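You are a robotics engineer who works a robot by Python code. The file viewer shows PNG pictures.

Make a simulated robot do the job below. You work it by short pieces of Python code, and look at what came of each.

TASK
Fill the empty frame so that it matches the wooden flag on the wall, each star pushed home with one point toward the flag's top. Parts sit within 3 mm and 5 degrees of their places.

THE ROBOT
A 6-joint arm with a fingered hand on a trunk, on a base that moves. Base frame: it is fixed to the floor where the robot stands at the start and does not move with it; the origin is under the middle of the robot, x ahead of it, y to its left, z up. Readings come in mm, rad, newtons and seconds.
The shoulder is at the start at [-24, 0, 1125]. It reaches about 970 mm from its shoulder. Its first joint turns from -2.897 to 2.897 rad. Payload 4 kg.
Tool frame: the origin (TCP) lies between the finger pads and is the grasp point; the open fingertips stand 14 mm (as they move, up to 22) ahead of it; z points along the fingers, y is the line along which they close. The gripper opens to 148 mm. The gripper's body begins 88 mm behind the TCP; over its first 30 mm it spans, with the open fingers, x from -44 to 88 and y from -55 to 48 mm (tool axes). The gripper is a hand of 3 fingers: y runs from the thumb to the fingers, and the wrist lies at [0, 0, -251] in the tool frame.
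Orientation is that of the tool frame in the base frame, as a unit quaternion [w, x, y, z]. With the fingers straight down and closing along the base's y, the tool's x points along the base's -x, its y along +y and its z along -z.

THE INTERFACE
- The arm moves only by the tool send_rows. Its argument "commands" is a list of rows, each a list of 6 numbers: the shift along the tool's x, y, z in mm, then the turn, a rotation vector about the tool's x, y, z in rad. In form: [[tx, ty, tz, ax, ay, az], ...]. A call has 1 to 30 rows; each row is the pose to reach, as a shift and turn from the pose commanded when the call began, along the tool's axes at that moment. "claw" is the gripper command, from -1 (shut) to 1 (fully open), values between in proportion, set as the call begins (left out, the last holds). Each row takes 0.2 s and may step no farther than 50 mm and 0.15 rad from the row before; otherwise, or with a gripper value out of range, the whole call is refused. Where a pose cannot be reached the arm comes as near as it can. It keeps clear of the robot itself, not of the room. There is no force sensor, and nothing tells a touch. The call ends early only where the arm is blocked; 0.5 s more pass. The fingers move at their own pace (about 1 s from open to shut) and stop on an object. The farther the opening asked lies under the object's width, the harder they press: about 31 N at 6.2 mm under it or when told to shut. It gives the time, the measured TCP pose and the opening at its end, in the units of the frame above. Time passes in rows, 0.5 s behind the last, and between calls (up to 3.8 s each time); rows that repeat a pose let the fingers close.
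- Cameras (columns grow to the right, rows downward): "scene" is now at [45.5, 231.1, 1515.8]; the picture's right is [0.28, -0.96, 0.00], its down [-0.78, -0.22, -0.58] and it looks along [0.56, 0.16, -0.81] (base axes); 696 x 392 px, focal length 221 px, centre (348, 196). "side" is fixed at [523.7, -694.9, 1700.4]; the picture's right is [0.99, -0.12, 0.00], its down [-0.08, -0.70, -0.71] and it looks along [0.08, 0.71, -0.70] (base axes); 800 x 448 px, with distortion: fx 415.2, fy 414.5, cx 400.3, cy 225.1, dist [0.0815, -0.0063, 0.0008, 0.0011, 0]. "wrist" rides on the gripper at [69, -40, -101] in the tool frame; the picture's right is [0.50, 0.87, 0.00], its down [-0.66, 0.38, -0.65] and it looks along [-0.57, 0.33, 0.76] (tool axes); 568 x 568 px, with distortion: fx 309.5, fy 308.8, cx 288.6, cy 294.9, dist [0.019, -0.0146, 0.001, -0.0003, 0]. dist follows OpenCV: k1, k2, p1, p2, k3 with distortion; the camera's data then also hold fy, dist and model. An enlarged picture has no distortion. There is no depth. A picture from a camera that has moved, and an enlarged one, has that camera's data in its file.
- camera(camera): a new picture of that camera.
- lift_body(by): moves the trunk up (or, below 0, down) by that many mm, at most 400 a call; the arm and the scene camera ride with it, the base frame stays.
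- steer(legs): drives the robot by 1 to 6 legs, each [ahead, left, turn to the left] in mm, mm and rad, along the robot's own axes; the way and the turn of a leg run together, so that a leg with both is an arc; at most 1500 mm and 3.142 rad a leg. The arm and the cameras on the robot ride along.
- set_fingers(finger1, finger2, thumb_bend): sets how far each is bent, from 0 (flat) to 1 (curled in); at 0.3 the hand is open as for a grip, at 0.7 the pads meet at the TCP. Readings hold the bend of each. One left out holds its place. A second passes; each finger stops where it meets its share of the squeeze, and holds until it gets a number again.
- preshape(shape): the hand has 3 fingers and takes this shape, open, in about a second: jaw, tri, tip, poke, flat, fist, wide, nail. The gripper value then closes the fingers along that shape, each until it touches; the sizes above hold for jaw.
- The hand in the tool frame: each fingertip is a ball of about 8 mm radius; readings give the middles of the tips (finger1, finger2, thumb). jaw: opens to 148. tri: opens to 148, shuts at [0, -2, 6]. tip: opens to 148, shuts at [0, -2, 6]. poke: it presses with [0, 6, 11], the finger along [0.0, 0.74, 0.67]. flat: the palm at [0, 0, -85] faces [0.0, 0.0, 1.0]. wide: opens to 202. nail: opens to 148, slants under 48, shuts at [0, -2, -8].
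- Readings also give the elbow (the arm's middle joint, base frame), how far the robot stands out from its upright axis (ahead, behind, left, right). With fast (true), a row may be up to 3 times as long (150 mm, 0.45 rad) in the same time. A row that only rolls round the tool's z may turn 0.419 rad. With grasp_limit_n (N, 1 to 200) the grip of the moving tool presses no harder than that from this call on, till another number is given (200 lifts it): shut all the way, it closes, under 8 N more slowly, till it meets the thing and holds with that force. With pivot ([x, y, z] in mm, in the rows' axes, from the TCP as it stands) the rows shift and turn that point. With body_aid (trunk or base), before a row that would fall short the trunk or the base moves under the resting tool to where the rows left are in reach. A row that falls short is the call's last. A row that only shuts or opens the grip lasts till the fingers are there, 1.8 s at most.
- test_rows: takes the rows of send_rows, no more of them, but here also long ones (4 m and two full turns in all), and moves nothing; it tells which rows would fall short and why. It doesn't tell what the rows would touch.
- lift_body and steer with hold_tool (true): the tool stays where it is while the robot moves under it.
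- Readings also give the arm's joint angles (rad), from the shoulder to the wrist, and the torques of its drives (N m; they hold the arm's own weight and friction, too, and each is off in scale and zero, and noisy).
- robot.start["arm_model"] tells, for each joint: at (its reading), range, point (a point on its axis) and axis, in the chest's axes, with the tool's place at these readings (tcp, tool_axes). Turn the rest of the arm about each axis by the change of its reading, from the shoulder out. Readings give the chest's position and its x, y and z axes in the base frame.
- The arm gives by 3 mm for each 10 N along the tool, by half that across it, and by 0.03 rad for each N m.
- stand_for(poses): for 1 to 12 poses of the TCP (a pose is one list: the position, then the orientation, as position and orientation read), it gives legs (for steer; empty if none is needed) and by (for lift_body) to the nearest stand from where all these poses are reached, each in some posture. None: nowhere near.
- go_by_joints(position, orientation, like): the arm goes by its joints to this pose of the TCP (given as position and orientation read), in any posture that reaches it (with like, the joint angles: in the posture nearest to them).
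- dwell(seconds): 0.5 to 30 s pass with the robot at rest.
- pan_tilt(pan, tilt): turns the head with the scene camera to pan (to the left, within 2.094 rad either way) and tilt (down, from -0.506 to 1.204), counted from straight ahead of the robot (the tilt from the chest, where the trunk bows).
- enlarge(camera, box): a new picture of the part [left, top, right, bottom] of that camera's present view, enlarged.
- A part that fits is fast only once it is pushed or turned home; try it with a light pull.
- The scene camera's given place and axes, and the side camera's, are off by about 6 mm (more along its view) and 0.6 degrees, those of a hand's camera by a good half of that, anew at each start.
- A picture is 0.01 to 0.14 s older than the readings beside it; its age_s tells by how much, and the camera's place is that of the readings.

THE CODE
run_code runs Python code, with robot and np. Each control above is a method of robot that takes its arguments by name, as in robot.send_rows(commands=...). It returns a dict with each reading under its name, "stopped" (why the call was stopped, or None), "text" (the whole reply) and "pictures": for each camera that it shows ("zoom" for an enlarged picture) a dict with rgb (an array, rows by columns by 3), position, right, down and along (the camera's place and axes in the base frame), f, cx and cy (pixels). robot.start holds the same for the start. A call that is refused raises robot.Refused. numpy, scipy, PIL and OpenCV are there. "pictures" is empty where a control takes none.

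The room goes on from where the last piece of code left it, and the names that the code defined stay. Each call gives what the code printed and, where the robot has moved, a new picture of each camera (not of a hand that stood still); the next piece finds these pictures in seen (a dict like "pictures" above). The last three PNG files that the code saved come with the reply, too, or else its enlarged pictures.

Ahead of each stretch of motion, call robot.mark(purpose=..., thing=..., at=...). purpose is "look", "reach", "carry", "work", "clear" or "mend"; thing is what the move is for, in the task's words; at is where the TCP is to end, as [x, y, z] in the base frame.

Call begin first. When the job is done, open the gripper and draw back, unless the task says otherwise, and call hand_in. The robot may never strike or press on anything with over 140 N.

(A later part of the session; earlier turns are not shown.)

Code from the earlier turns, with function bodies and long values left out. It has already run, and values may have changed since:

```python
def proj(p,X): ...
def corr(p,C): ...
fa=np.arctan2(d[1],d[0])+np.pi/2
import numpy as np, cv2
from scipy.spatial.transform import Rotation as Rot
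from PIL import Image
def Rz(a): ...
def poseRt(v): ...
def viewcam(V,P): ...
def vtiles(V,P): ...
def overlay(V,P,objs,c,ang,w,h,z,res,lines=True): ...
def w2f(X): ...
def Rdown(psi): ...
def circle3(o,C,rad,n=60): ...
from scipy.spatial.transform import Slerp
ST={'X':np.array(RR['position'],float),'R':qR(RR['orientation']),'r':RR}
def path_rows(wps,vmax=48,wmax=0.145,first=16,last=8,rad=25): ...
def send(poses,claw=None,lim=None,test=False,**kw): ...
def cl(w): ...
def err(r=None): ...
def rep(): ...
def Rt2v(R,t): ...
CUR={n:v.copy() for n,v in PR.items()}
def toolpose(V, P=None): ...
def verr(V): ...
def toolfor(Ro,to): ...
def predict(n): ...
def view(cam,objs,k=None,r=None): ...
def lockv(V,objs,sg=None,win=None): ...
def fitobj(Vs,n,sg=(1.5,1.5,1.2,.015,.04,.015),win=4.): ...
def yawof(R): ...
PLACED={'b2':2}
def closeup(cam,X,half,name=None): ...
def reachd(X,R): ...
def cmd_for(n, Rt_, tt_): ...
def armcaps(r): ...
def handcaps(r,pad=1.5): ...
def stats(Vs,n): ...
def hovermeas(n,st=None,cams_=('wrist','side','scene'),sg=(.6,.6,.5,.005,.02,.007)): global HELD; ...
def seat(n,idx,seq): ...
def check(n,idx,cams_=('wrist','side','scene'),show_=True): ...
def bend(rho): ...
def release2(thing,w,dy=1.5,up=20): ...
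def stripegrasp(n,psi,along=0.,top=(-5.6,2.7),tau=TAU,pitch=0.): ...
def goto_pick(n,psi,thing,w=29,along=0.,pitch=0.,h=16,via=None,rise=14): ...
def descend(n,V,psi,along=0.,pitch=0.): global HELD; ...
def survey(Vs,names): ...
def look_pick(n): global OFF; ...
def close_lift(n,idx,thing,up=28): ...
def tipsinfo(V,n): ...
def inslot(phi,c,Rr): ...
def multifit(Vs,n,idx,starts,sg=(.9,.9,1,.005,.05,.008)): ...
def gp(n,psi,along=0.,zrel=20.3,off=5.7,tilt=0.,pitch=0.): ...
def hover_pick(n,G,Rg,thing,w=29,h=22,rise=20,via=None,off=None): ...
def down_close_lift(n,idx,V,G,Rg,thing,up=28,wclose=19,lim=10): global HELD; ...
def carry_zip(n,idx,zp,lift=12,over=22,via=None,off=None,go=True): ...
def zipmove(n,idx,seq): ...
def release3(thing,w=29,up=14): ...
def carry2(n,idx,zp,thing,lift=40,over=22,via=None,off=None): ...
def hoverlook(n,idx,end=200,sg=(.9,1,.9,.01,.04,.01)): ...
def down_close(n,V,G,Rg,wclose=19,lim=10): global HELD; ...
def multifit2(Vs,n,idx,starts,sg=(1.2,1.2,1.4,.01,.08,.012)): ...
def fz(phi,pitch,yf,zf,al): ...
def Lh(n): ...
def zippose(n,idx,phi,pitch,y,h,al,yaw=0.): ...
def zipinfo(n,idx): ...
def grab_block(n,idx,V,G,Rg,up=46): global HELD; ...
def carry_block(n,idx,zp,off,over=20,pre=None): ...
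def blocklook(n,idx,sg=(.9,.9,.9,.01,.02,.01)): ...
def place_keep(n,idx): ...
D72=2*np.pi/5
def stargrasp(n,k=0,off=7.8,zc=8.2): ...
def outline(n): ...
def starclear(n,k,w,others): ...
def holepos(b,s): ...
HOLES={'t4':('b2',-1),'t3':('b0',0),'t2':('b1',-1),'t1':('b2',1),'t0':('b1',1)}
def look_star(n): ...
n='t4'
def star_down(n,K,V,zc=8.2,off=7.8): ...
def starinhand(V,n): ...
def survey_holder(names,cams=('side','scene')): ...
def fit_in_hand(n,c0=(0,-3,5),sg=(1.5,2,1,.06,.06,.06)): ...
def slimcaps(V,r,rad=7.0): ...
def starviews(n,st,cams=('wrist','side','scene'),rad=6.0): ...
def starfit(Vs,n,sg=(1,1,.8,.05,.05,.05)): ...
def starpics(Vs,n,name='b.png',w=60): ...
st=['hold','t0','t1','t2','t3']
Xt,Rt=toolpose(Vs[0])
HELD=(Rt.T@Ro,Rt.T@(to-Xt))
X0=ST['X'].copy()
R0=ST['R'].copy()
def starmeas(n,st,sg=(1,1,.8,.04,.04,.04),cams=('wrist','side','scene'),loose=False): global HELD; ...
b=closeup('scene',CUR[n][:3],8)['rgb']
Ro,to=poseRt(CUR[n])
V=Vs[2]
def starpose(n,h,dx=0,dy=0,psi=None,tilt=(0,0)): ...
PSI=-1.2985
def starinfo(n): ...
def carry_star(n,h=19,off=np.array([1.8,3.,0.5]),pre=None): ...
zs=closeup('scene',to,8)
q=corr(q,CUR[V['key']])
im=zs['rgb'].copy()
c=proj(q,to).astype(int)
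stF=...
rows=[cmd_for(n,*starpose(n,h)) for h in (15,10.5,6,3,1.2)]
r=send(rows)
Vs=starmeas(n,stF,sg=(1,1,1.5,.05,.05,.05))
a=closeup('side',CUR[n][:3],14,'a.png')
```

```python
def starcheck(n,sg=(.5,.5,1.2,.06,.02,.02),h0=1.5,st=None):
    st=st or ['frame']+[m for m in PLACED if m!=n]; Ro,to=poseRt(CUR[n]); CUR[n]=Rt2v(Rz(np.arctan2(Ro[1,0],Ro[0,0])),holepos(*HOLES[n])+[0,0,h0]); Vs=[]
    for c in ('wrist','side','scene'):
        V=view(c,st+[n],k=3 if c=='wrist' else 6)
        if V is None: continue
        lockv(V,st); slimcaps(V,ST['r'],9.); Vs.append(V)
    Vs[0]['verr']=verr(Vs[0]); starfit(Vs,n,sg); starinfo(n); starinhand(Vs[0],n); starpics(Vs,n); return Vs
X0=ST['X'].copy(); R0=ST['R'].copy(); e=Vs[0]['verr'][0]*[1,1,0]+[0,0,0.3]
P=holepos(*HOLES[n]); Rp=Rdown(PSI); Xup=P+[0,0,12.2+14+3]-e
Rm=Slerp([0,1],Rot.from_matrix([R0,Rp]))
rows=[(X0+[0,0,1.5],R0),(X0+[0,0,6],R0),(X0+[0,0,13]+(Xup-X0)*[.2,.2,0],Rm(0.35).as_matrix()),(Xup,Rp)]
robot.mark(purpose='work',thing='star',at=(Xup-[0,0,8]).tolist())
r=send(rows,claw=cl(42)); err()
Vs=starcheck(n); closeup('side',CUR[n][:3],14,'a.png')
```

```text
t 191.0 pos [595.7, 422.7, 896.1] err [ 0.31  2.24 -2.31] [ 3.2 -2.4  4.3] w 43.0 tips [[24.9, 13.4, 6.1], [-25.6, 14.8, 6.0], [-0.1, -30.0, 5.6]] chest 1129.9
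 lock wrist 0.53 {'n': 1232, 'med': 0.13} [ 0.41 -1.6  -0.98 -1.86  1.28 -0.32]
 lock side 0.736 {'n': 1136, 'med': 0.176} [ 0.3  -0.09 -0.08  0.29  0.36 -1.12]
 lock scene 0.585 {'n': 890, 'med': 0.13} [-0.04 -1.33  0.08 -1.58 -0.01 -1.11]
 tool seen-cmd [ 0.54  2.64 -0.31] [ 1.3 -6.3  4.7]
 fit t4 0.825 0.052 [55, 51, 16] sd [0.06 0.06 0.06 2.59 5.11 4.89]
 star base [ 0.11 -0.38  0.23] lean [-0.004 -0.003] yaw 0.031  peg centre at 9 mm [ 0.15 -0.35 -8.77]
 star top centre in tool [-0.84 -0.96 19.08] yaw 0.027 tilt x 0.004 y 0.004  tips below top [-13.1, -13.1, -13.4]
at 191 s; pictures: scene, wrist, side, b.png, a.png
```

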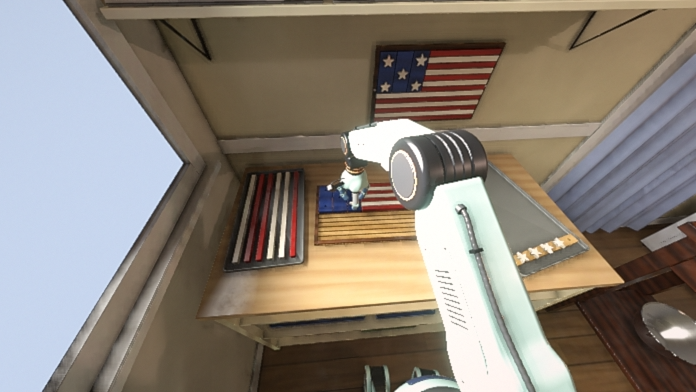

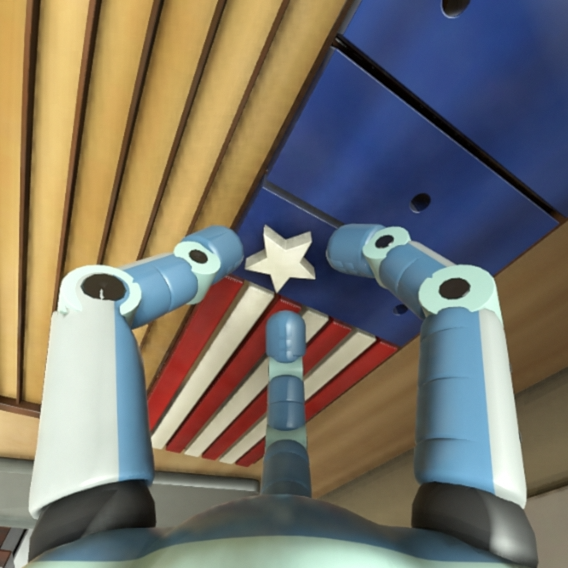

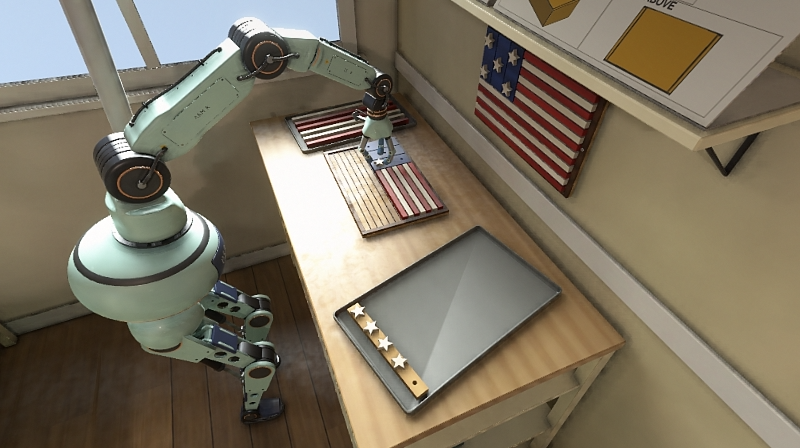

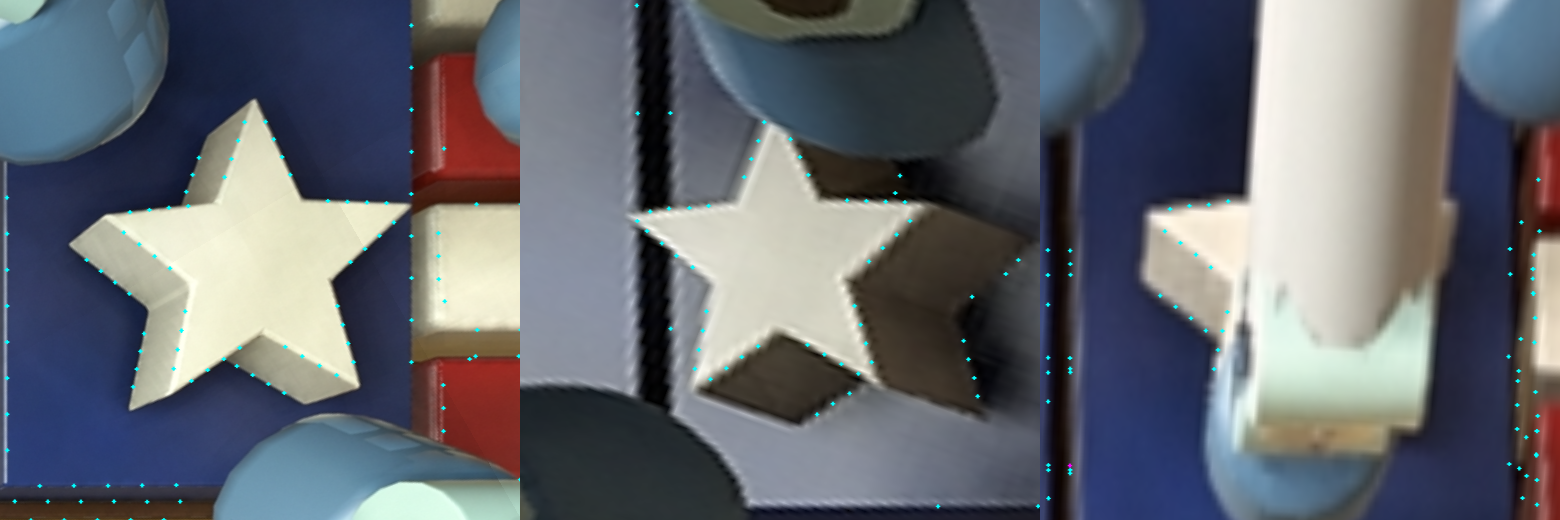

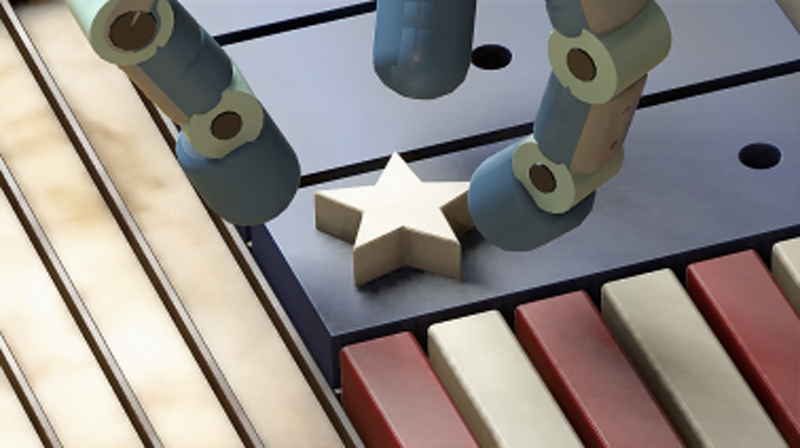

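```python
X0=ST['X'].copy(); R0=ST['R'].copy(); Xc=X0+R0@[-0.84,-0.96,0]; Xtouch=Xc-[0,0,5.1]
r=send([(Xc,R0),(Xc-[0,0,1],R0),(Xtouch,R0),(Xtouch-[0,0,5],R0),(Xtouch-[0,0,9],R0)],claw=-1); err(); print(r['joint torques'],r.get('bend'))
V=view('wrist',stF+[n],k=3); lockv(V,stF,sg=[1.5,1.5,1.5,.003,.003,.003]); verr(V); starinhand(V,n)
closeup('side',CUR[n][:3],14,'a.png')
```

```text
t 192.5 pos [596.4, 419.6, 891.4] err [1.71 0.2  7.09] [ 5.2 -6.4  1.5] w 9.8 tips [[9.9, 4.3, 5.3], [-12.1, 7.4, 5.2], [-0.1, -12.5, 5.5]] chest 1129.3
[-2.51, -9.65, -0.04, -1.34, 0.11, 0.34, 0.11] [0.69, 0.67, 0.68]
 lock wrist 0.494 {'n': 1171, 'med': 0.115} [-0.12 -1.11 -1.63 -2.46  1.94  0.82]
 tool seen-cmd [1.65 2.39 8.12] [  4.1 -11.2   5.4]
 star top centre in tool [ 0.53 -1.03 13.4 ] yaw 0.026 tilt x 0.005 y 0.009  tips below top [-8.2, -8.2, -7.8]
at 192 s; pictures: scene, wrist, side, a.png
```

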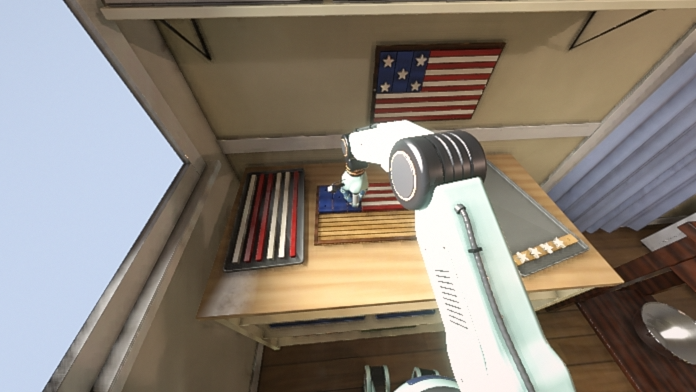

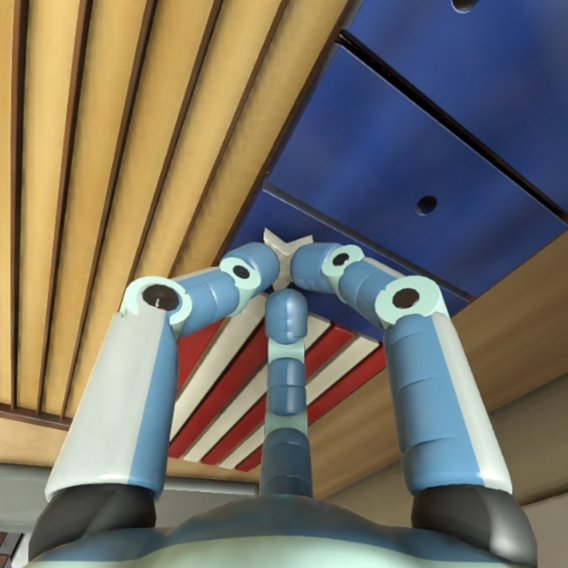

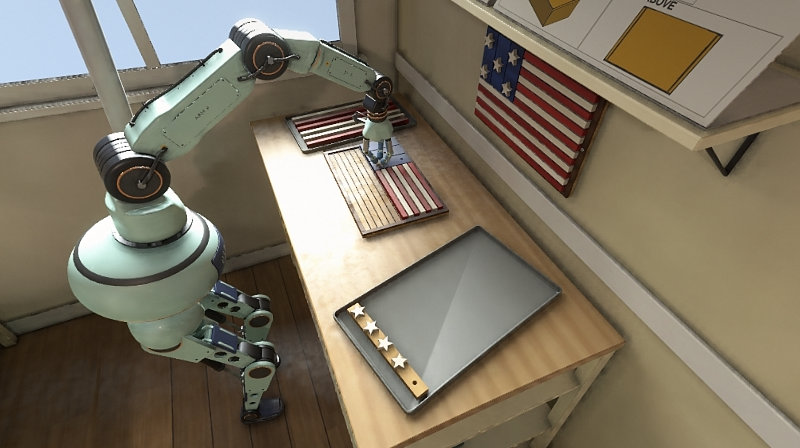

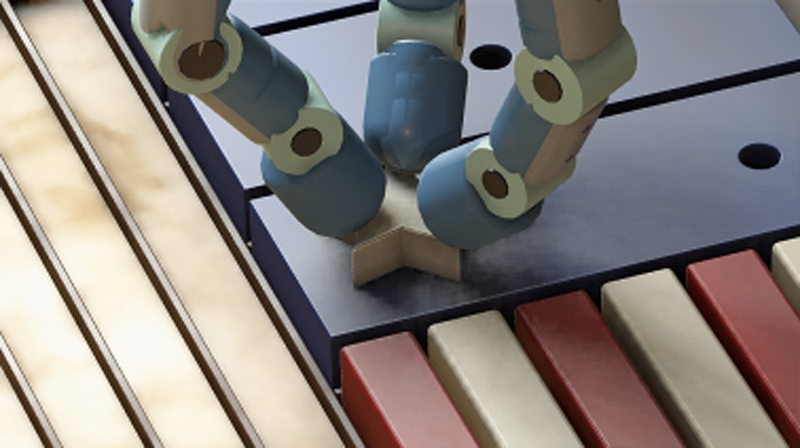

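```python
def regrip_pose(n,e,depth=1.0,off=8.2):
    Ro,to=poseRt(CUR[n]); ya=np.arctan2(Ro[1,0],Ro[0,0]); psi=ya-np.pi/2; psi+=np.round((PSI-psi)/D72)*D72; Rg=Rdown(psi)
    return to+[0,0,CUR['std'][2]+6-depth]+Rg@[0,off,0]-e,Rg
e=Vs[0]['verr'][0]*[1,1,0]+[0,0,0.0]
Gc,Rg=regrip_pose(n,e)
robot.mark(purpose='work',thing='star',at=Gc.tolist())
r=send([(Xtouch+[0,0,1],R0),((Xtouch+Gc)/2*[1,1,0]+[0,0,Xtouch[2]+2],R0),(Gc+[0,0,9],Rg),(Gc+[0,0,3.5],Rg),(Gc,Rg)],claw=cl(42)); err(); print(r['joint torques'])
Vs=starcheck(n,h0=0.3)
closeup('side',CUR[n][:3],14,'a.png')
```

```text
t 193.9 pos [601.9, 422.5, 883.0] err [-0.78  0.65 -1.02] [ 1.6 -1.2 -2.8] w 41.7 tips [[24.9, 13.5, 5.7], [-24.9, 15.2, 5.4], [-0.3, -29.3, 6.3]] chest 1129.5
[-1.67, -18.36, 0.03, -5.55, -0.01, -0.06, 0.1]
 lock wrist 0.468 {'n': 1129, 'med': 0.119} [ 0.96 -1.19 -0.42 -2.6   0.85 -2.64]
 lock side 0.708 {'n': 1098, 'med': 0.182} [ 0.32 -0.07 -0.1   0.29  0.36 -1.1 ]
 lock scene 0.586 {'n': 847, 'med': 0.13} [ 0.19 -1.82  0.44 -2.05 -0.42 -1.2 ]
 tool seen-cmd [ 0.58  2.48 -0.14] [ 0.2 -3.8 -0.6]
 fit t4 0.779 0.062 [53, 48, 19] sd [0.06 0.06 0.05 2.58 5.15 4.79]
 star base [ 0.12 -0.42  0.22] lean [-0.005  0.   ] yaw 0.030  peg centre at 9 mm [ 0.17 -0.42 -8.78]
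 star top centre in tool [ 0.21 -8.25  4.84] yaw -0.000 tilt x 0.004 y 0.004  tips below top [0.7, 0.6, 1.5]
at 194 s; pictures: scene, wrist, side, b.png, a.png
```

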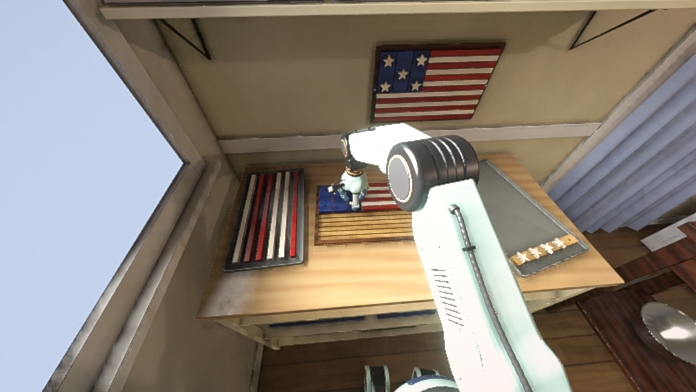

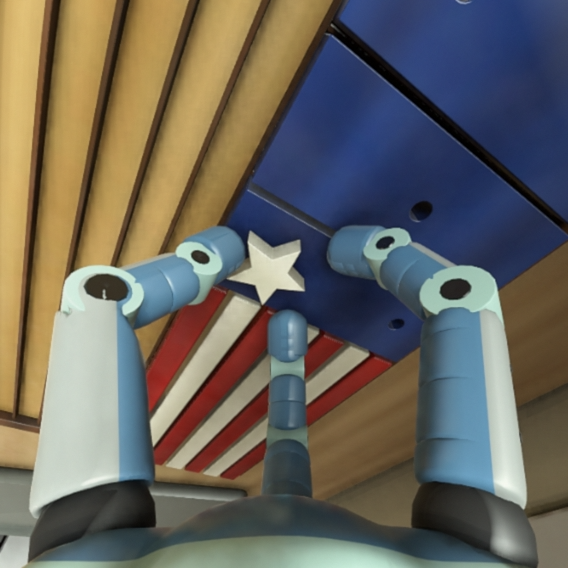

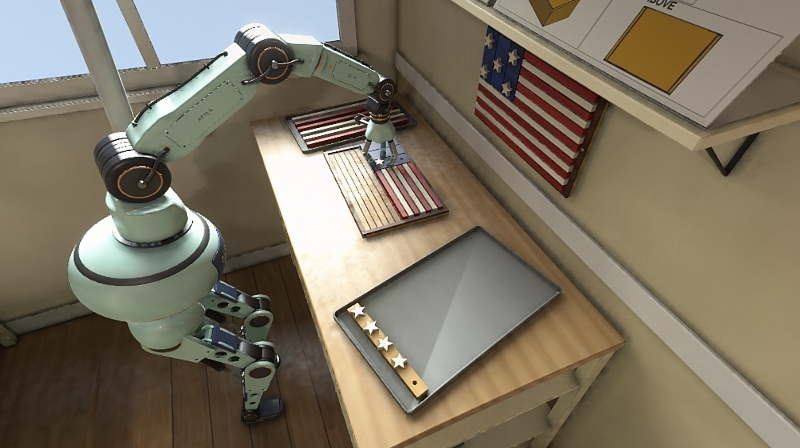

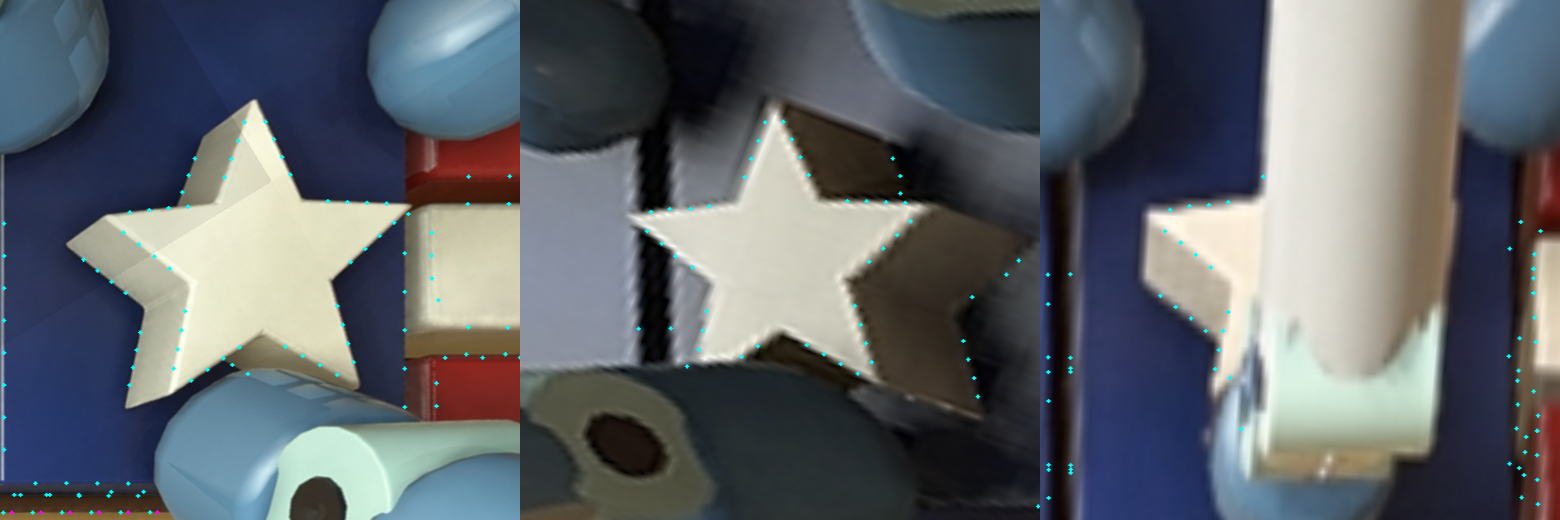

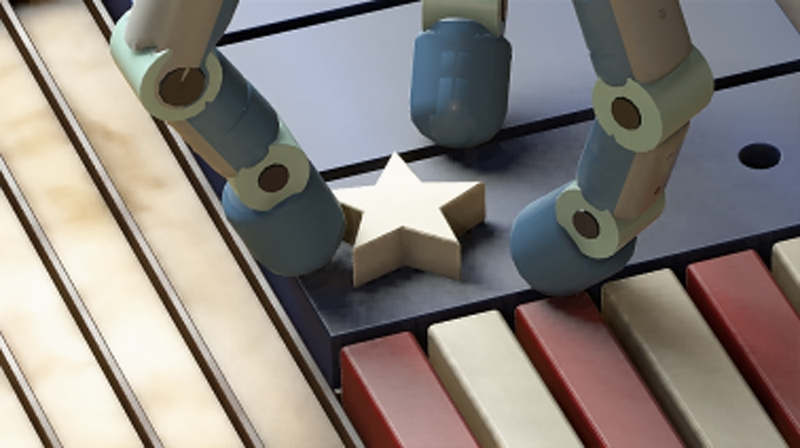

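```python
r=robot.set_fingers(finger1=0.71,finger2=0.71,thumb_bend=0.635); ST['r']=r; err(); print(r['bend'])
Xg=ST['X'].copy()
r=send([(Xg+[0,0,2.5],ST['R'])]); err(); print(r['bend'])
def pullcheck(n):
    b=HOLES[n][0]; st=['frame']+[m for m in PLACED if m not in (n,b) and HOLES.get(m,('',))[0]!=b]; Vs=[]; keep={m:CUR[m].copy() for m in (n,b)}; P0=holepos(*HOLES[n])
    for c in ('wrist','side','scene'):
        V=view(c,st+[n,b],k=3 if c=='wrist' else 6)
        if V is None: continue
        lockv(V,st); Vs.append(V)
    verr(Vs[0]); fitobj(Vs,b,sg=(.6,.6,1.5,.005,.02,.03)); print(' block at the hole rose',(holepos(*HOLES[n])-P0).round(2),'tilt',CUR[b][4:].round(3))
    Rb,tb=poseRt(CUR[b]); y=poseRt(CUR['frame'])[0][:,1]; Ph=tb+Rb[:,0]*np.sign(Rb[:,0]@y)*HOLES[n][1]*CUR['bd'][3]+Rb[:,2]*18
    for V in Vs: slimcaps(V,ST['r'],6.)
    CUR[n][2]+=1.5; starfit(Vs,n,(.8,.8,1.5,.03,.04,.04)); print(' star rose %.2f, gap to block %.2f'%(CUR[n][2]-keep[n][2],CUR[n][2]-Ph[2])); starinhand(Vs[0],n); starpics(Vs,n,w=80); res={m:CUR[m].copy() for m in (n,b)}
    CUR[b]=keep[b]; starinfo(n); CUR[n]=keep[n]; return Vs,res
Vs,res=pullcheck(n)
closeup('side',CUR[n][:3],14,'a.png')
```

```text
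t 195.2 pos [600.6, 422.2, 885.3] err [-2.08  0.35  1.28] [ 1.6 -1.2 -2.8] w 18.6 tips [[16.7, 9.1, 8.9], [-17.4, 9.8, 8.3], [0.1, -20.6, 4.9]] chest 1129.2
[0.63, 0.63, 0.63]
t 195.9 pos [603.1, 423.1, 885.7] err [ 0.42  1.25 -0.82] [ 1.6 -1.2 -2.8] w 17.2 tips [[12.1, 8.1, 7.2], [-12.8, 8.0, 7.7], [0.3, -22.0, 6.6]] chest 1128.7
[0.66, 0.65, 0.63]
 lock wrist 0.498 {'n': 1096, 'med': 0.117} [-0.01 -1.31 -0.02 -2.4   0.36 -1.64]
 lock side 0.701 {'n': 1082, 'med': 0.185} [ 0.33 -0.1  -0.06  0.27  0.34 -1.11]
 lock scene 0.606 {'n': 829, 'med': 0.123} [ 0.05 -1.79  0.44 -2.01 -0.24 -1.2 ]
 tool seen-cmd [0.02 2.42 0.38] [-0.4 -3.4 -0.2]
 fit b2 0.492 0.095 [43, 32, 17] moved [  0.22   0.54  -0.15  -1.12 -10.15   1.29] sd [0.09 0.09 0.1  1.32 4.16 2.11]
 block at the hole rose [ 0.2   0.58 -0.1 ] tilt [-0.01   0.001]
 fit t4 0.634 0.102 [40, 40, 17] sd [0.07 0.07 0.07 3.35 6.48 5.85]
 star rose 2.25, gap to block 2.58
 star top centre in tool [ 0.94 -5.6   5.65] yaw -0.016 tilt x 0.023 y 0.088  tips below top [0.1, 1.2, 2.4]
 star base [-0.57  0.87  2.48] lean [-0.027  0.084] yaw 0.015  peg centre at 9 mm [-0.33  0.11 -6.49]
at 196 s; pictures: scene, wrist, side, b.png, a.png
```

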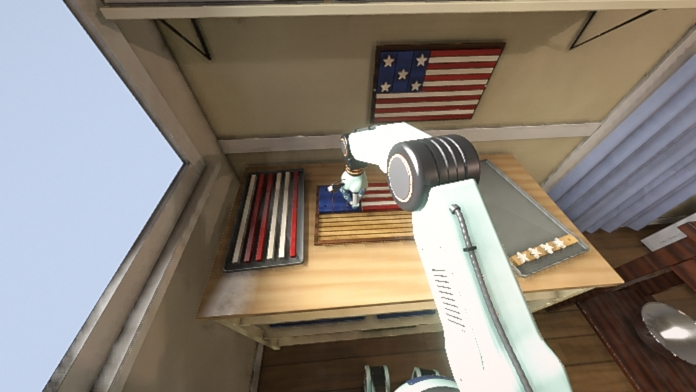

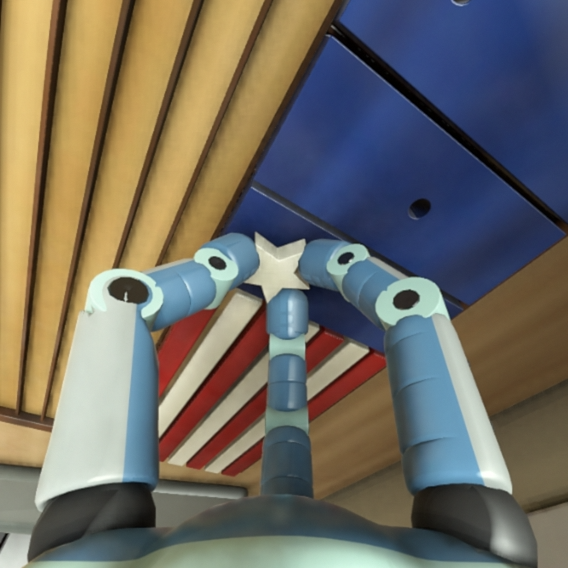

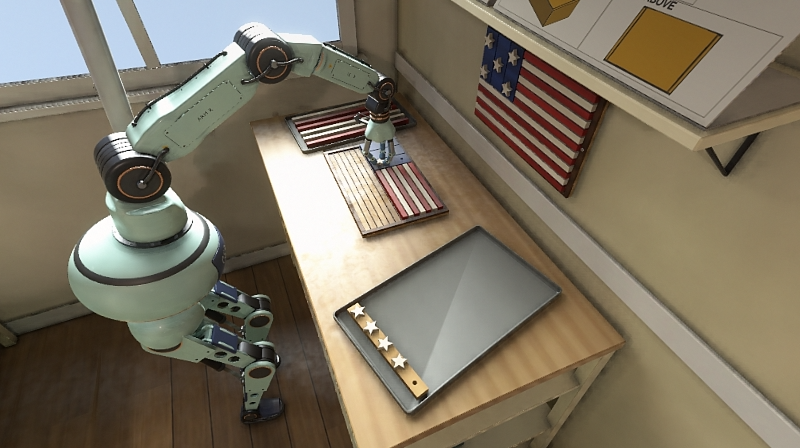

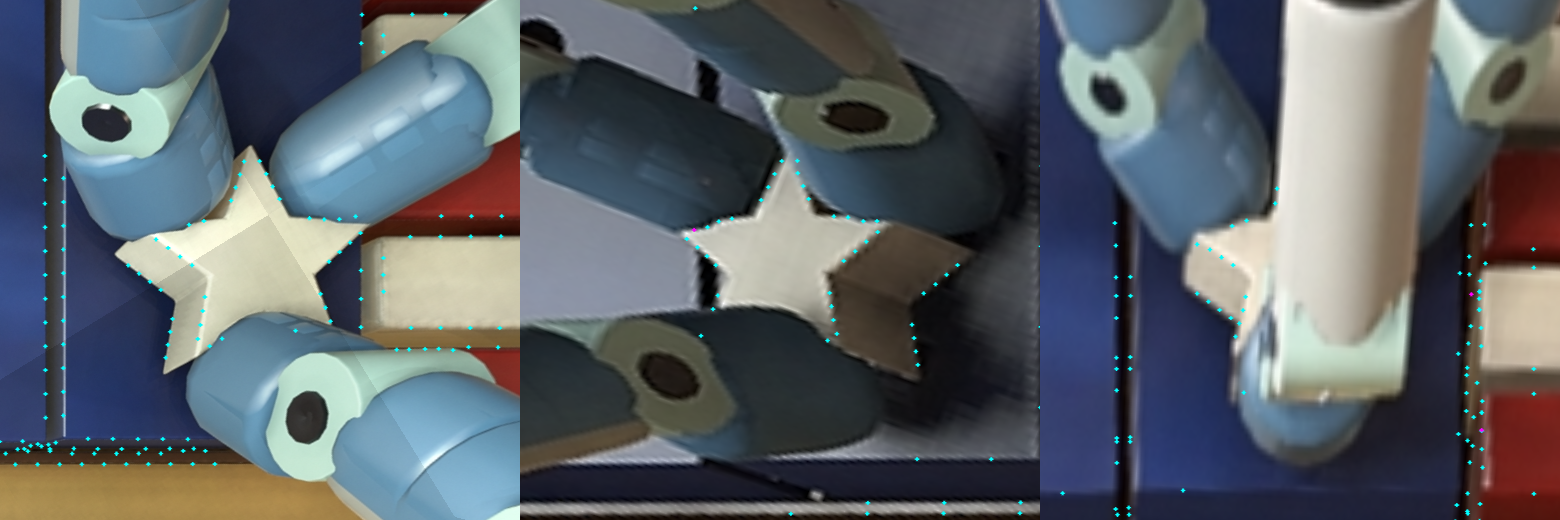

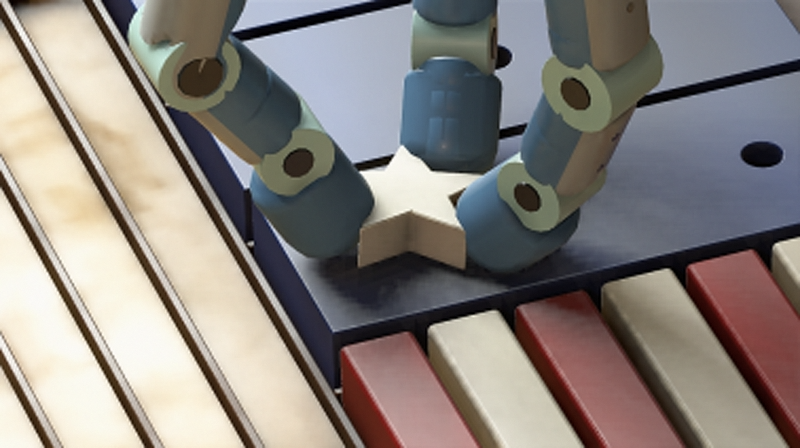

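```python
CUR[n]=res[n].copy(); Xt,Rt=toolpose(Vs[0]); Ro,to=poseRt(CUR[n]); HELD=(Rt.T@Ro,Rt.T@(to-Xt))
robot.mark(purpose='mend',thing='star',at=(ST['X']+[0,0,14]).tolist())
r=robot.set_fingers(finger1=0.72,finger2=0.72); ST['r']=r; err(); print(r['bend'])
X0=ST['X'].copy(); r=send([(X0+[0,0,5],ST['R']),(X0+[0,0,10],ST['R']),(X0+[0,0,14],ST['R'])]); err()
Vs=starmeas(n,stF,sg=(1.2,1.5,1,.05,.08,.08)); starinfo(n)
closeup('side',CUR[n][:3],14,'a.png')
```

```text
t 196.8 pos [603.4, 423.2, 885.5] err [ 0.72  1.35 -1.02] [ 1.6 -1.2 -2.8] w 14.6 tips [[8.8, 6.7, 6.9], [-10.6, 5.7, 6.8], [0.3, -22.5, 5.9]] chest 1128.7
[0.68, 0.68, 0.63]
t 197.7 pos [601.9, 422.8, 901.7] err [-0.78  0.95  1.18] [ 1.6 -1.2 -2.8] w 14.6 tips [[8.8, 6.7, 6.9], [-9.2, 6.4, 6.9], [0.3, -22.5, 5.9]] chest 1128.7
 lock wrist 0.469 {'n': 1208, 'med': 0.118} [ 0.77 -0.55 -2.01 -3.11  3.22  0.96]
 lock side 0.702 {'n': 1154, 'med': 0.173} [ 0.38 -0.11 -0.01  0.24  0.3  -1.22]
 lock scene 0.607 {'n': 888, 'med': 0.134} [-0.19 -1.82  0.5  -2.02  0.01 -1.25]
 tool seen-cmd [0.12 2.36 0.62] [ 1.3 -5.4 -0.1]
 fit t4 0.517 0.123 [27, 28, 14] sd [0.09 0.09 0.08 4.31 7.14 8.47]
 star top centre in tool [ 0.82 -6.01  6.25] yaw -0.013 tilt x 0.038 y 0.081  tips below top [-0.7, 0.0, 1.0]
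 star base [-0.25  0.65 16.1 ] lean [-0.04   0.075] yaw 0.019  peg centre at 9 mm [ 0.11 -0.02  7.14]
at 198 s; pictures: scene, wrist, side, b.png, a.png
```

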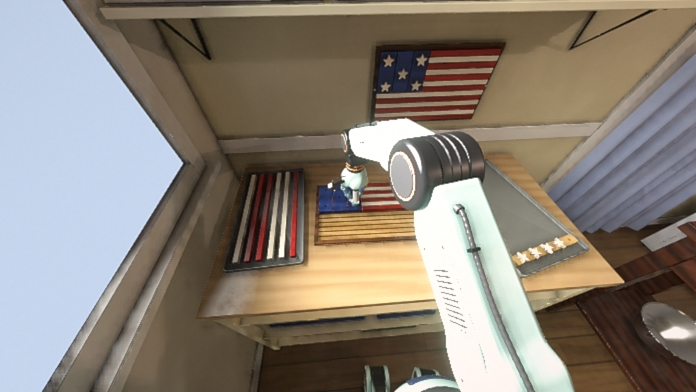

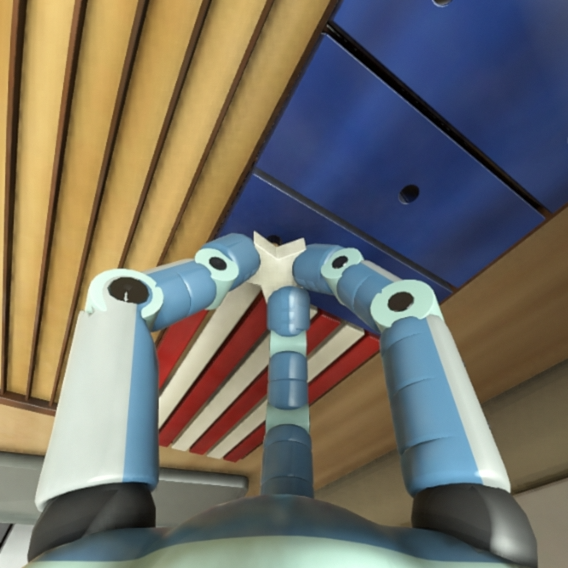

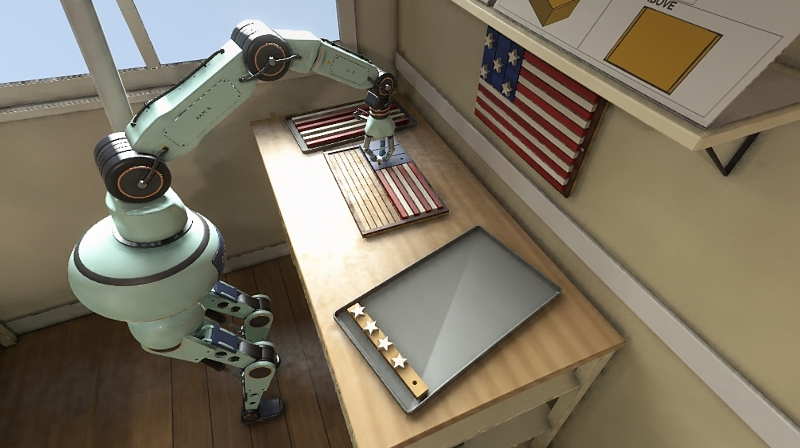

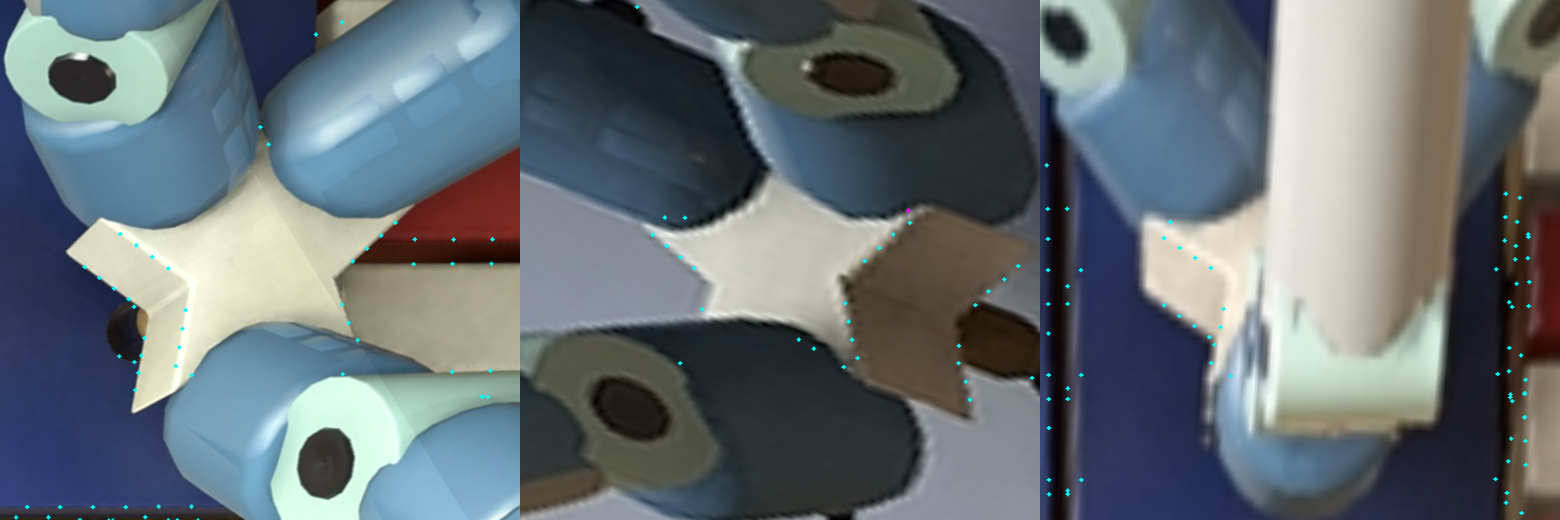

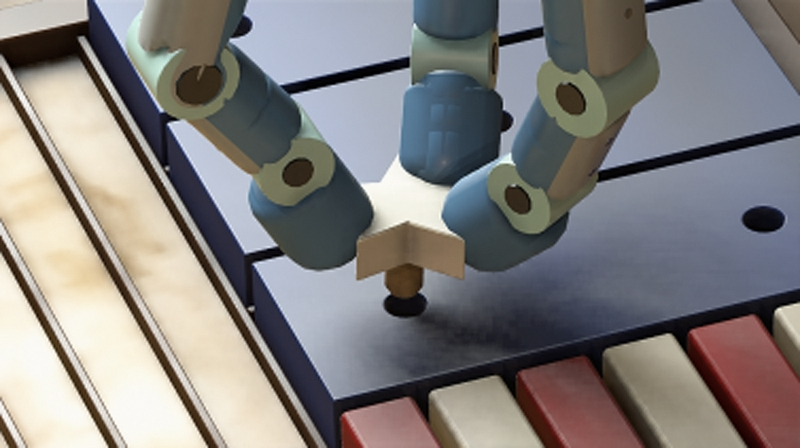

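```python
rows=[cmd_for(n,*starpose(n,h)) for h in (12,7,2.5,0.0)]
robot.mark(purpose='work',thing='star',at=rows[-1][0].tolist())
r=send(rows); err(); print(r['joint torques'])
Vs=starmeas(n,stF,sg=(1,1,1.5,.05,.05,.05)); starinfo(n)
```

```text
t 198.9 pos [600.6, 420.9, 884.5] err [-0.57  0.46 -0.2 ] [-7.5  2.4 -5.7] w 14.6 tips [[9.5, 7.3, 6.7], [-9.5, 7.5, 6.8], [0.3, -22.5, 5.9]] chest 1128.7
[-1.89, -17.24, -0.05, -5.98, -0.02, -0.19, 0.05]
 lock wrist 0.455 {'n': 1036, 'med': 0.114} [-0.21 -2.2  -0.79 -1.89  2.32  1.05]
 lock side 0.707 {'n': 1117, 'med': 0.173} [ 0.35 -0.1  -0.04  0.27  0.32 -1.17]
 lock scene 0.612 {'n': 891, 'med': 0.122} [ 0.48 -1.65  0.54 -1.81 -0.77 -1.15]
 tool seen-cmd [0.2  2.17 0.55] [-7.6  0.7 -3.4]
 fit t4 0.466 0.116 [28, 30, 13] sd [0.09 0.08 0.08 3.97 7.17 7.94]
 star top centre in tool [ 1.08 -5.95  5.76] yaw -0.008 tilt x 0.046 y 0.081  tips below top [-0.5, 0.4, 1.5]
 star base [ 0.08 -0.07  0.32] lean [-0.015  0.008] yaw 0.001  peg centre at 9 mm [ 0.22 -0.14 -8.68]
at 199 s; pictures: scene, wrist, side, b.png
```

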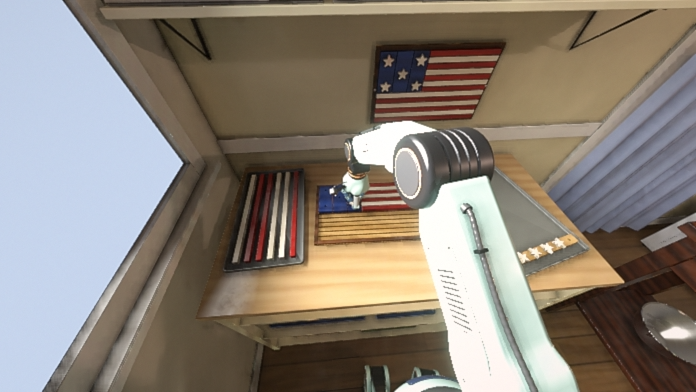

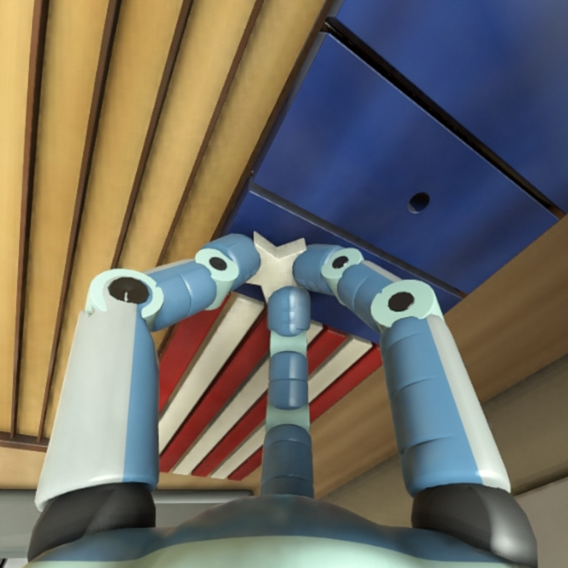

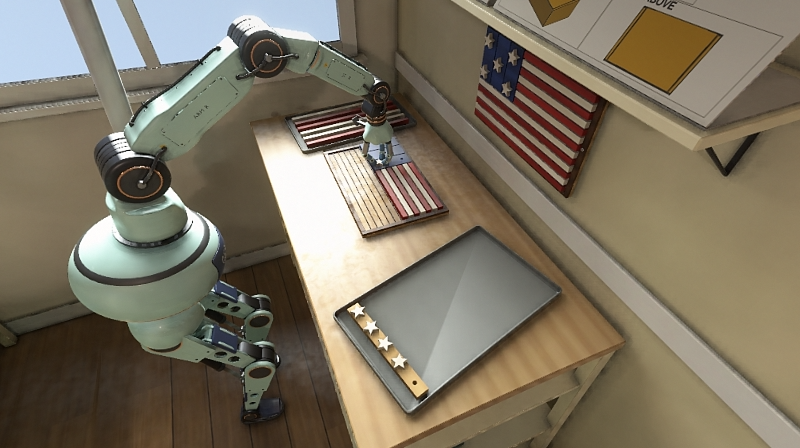

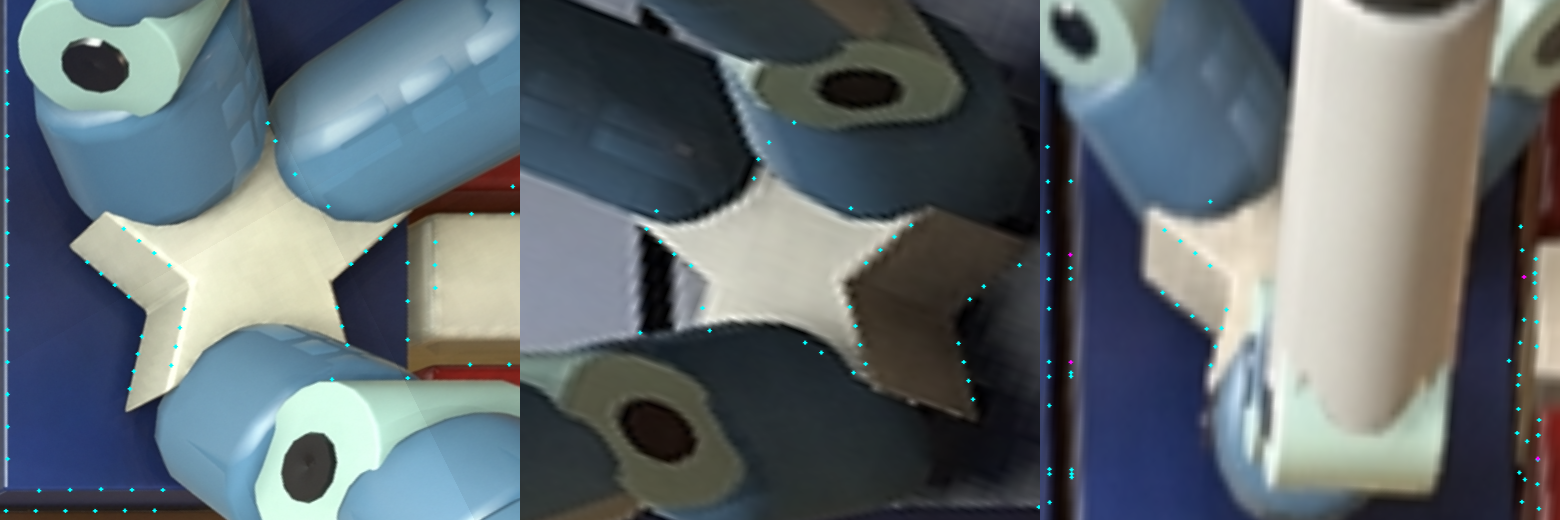

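```python
def star_press(n,e,over=18,wrel=37):
    X0=ST['X'].copy(); R0=ST['R'].copy(); P=holepos(*HOLES[n]); Rp=Rdown(PSI)
    Xt=P+[0,0,9.5+14]-e*[1,1,0]; Rm=Slerp([0,1],Rot.from_matrix([R0,Rp]))
    robot.mark(purpose='work',thing='star',at=Xt.tolist())
    r=send([(X0+[0,0,0.7],R0),(X0+[0,0,7],R0),((X0+Xt)/2*[1,1,0]+[0,0,Xt[2]+3],Rm(0.6).as_matrix())],claw=cl(wrel)); err()
    r=send([(Xt+[0,0,3.5],Rp),(Xt+[0,0,3],Rp),(Xt+[0,0,2],Rp),(Xt,Rp),(Xt-[0,0,over*.35],Rp),(Xt-[0,0,over*.7],Rp),(Xt-[0,0,over],Rp)],claw=-1); err(); print(r['joint torques'],r['stopped'])
    return Xt,Rp
eC=Vs[0]['verr'][0].copy()
Xt_,Rp=star_press(n,eC,18)
Vs=starcheck(n,h0=0.3)
closeup('side',CUR[n][:3],14,'a.png')
```

```text
t 200.6 pos [598.1, 420.7, 896.6] err [-0.25  0.45  0.59] [4.5 1.6 1.4] w 36.9 tips [[23.3, 12.6, 5.6], [-22.6, 14.5, 6.1], [0.2, -26.2, 5.5]] chest 1128.7
t 202.5 pos [595.9, 421.1, 891.7] err [ 0.37  1.03 16.69] [  4.7 -13.6  -0.1] w 5.1 tips [[7.1, 4.6, 4.7], [-7.4, 1.9, 4.9], [-0.1, -13.0, 6.3]] chest 1129.8
[-1.84, 0.42, 0.04, 5.04, 0.8, 0.53, 0.08] None
 lock wrist 0.47 {'n': 1133, 'med': 0.117} [ 0.02 -1.82 -1.64 -1.95  1.94  0.37]
 lock side 0.683 {'n': 1124, 'med': 0.176} [ 0.33 -0.08 -0.09  0.28  0.34 -1.1 ]
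 lock scene 0.577 {'n': 868, 'med': 0.132} [-0.48 -1.71  0.36 -1.91  0.49 -1.16]
 tool seen-cmd [ 1.94  2.6  17.07] [  4.  -14.8   0.5]
 fit t4 0.586 0.109 [17, 13, 11] sd [ 0.16  0.17  0.14  8.76 10.91 12.66]
 star base [-0.27 -0.3   0.01] lean [-0.015 -0.007] yaw 0.001  peg centre at 9 mm [-0.13 -0.23 -8.98]
 star top centre in tool [ 0.46 -2.35 13.25] yaw 0.001 tilt x 0.015 y 0.008  tips below top [-8.7, -8.3, -6.9]
at 203 s; pictures: scene, wrist, side, b.png, a.png
```

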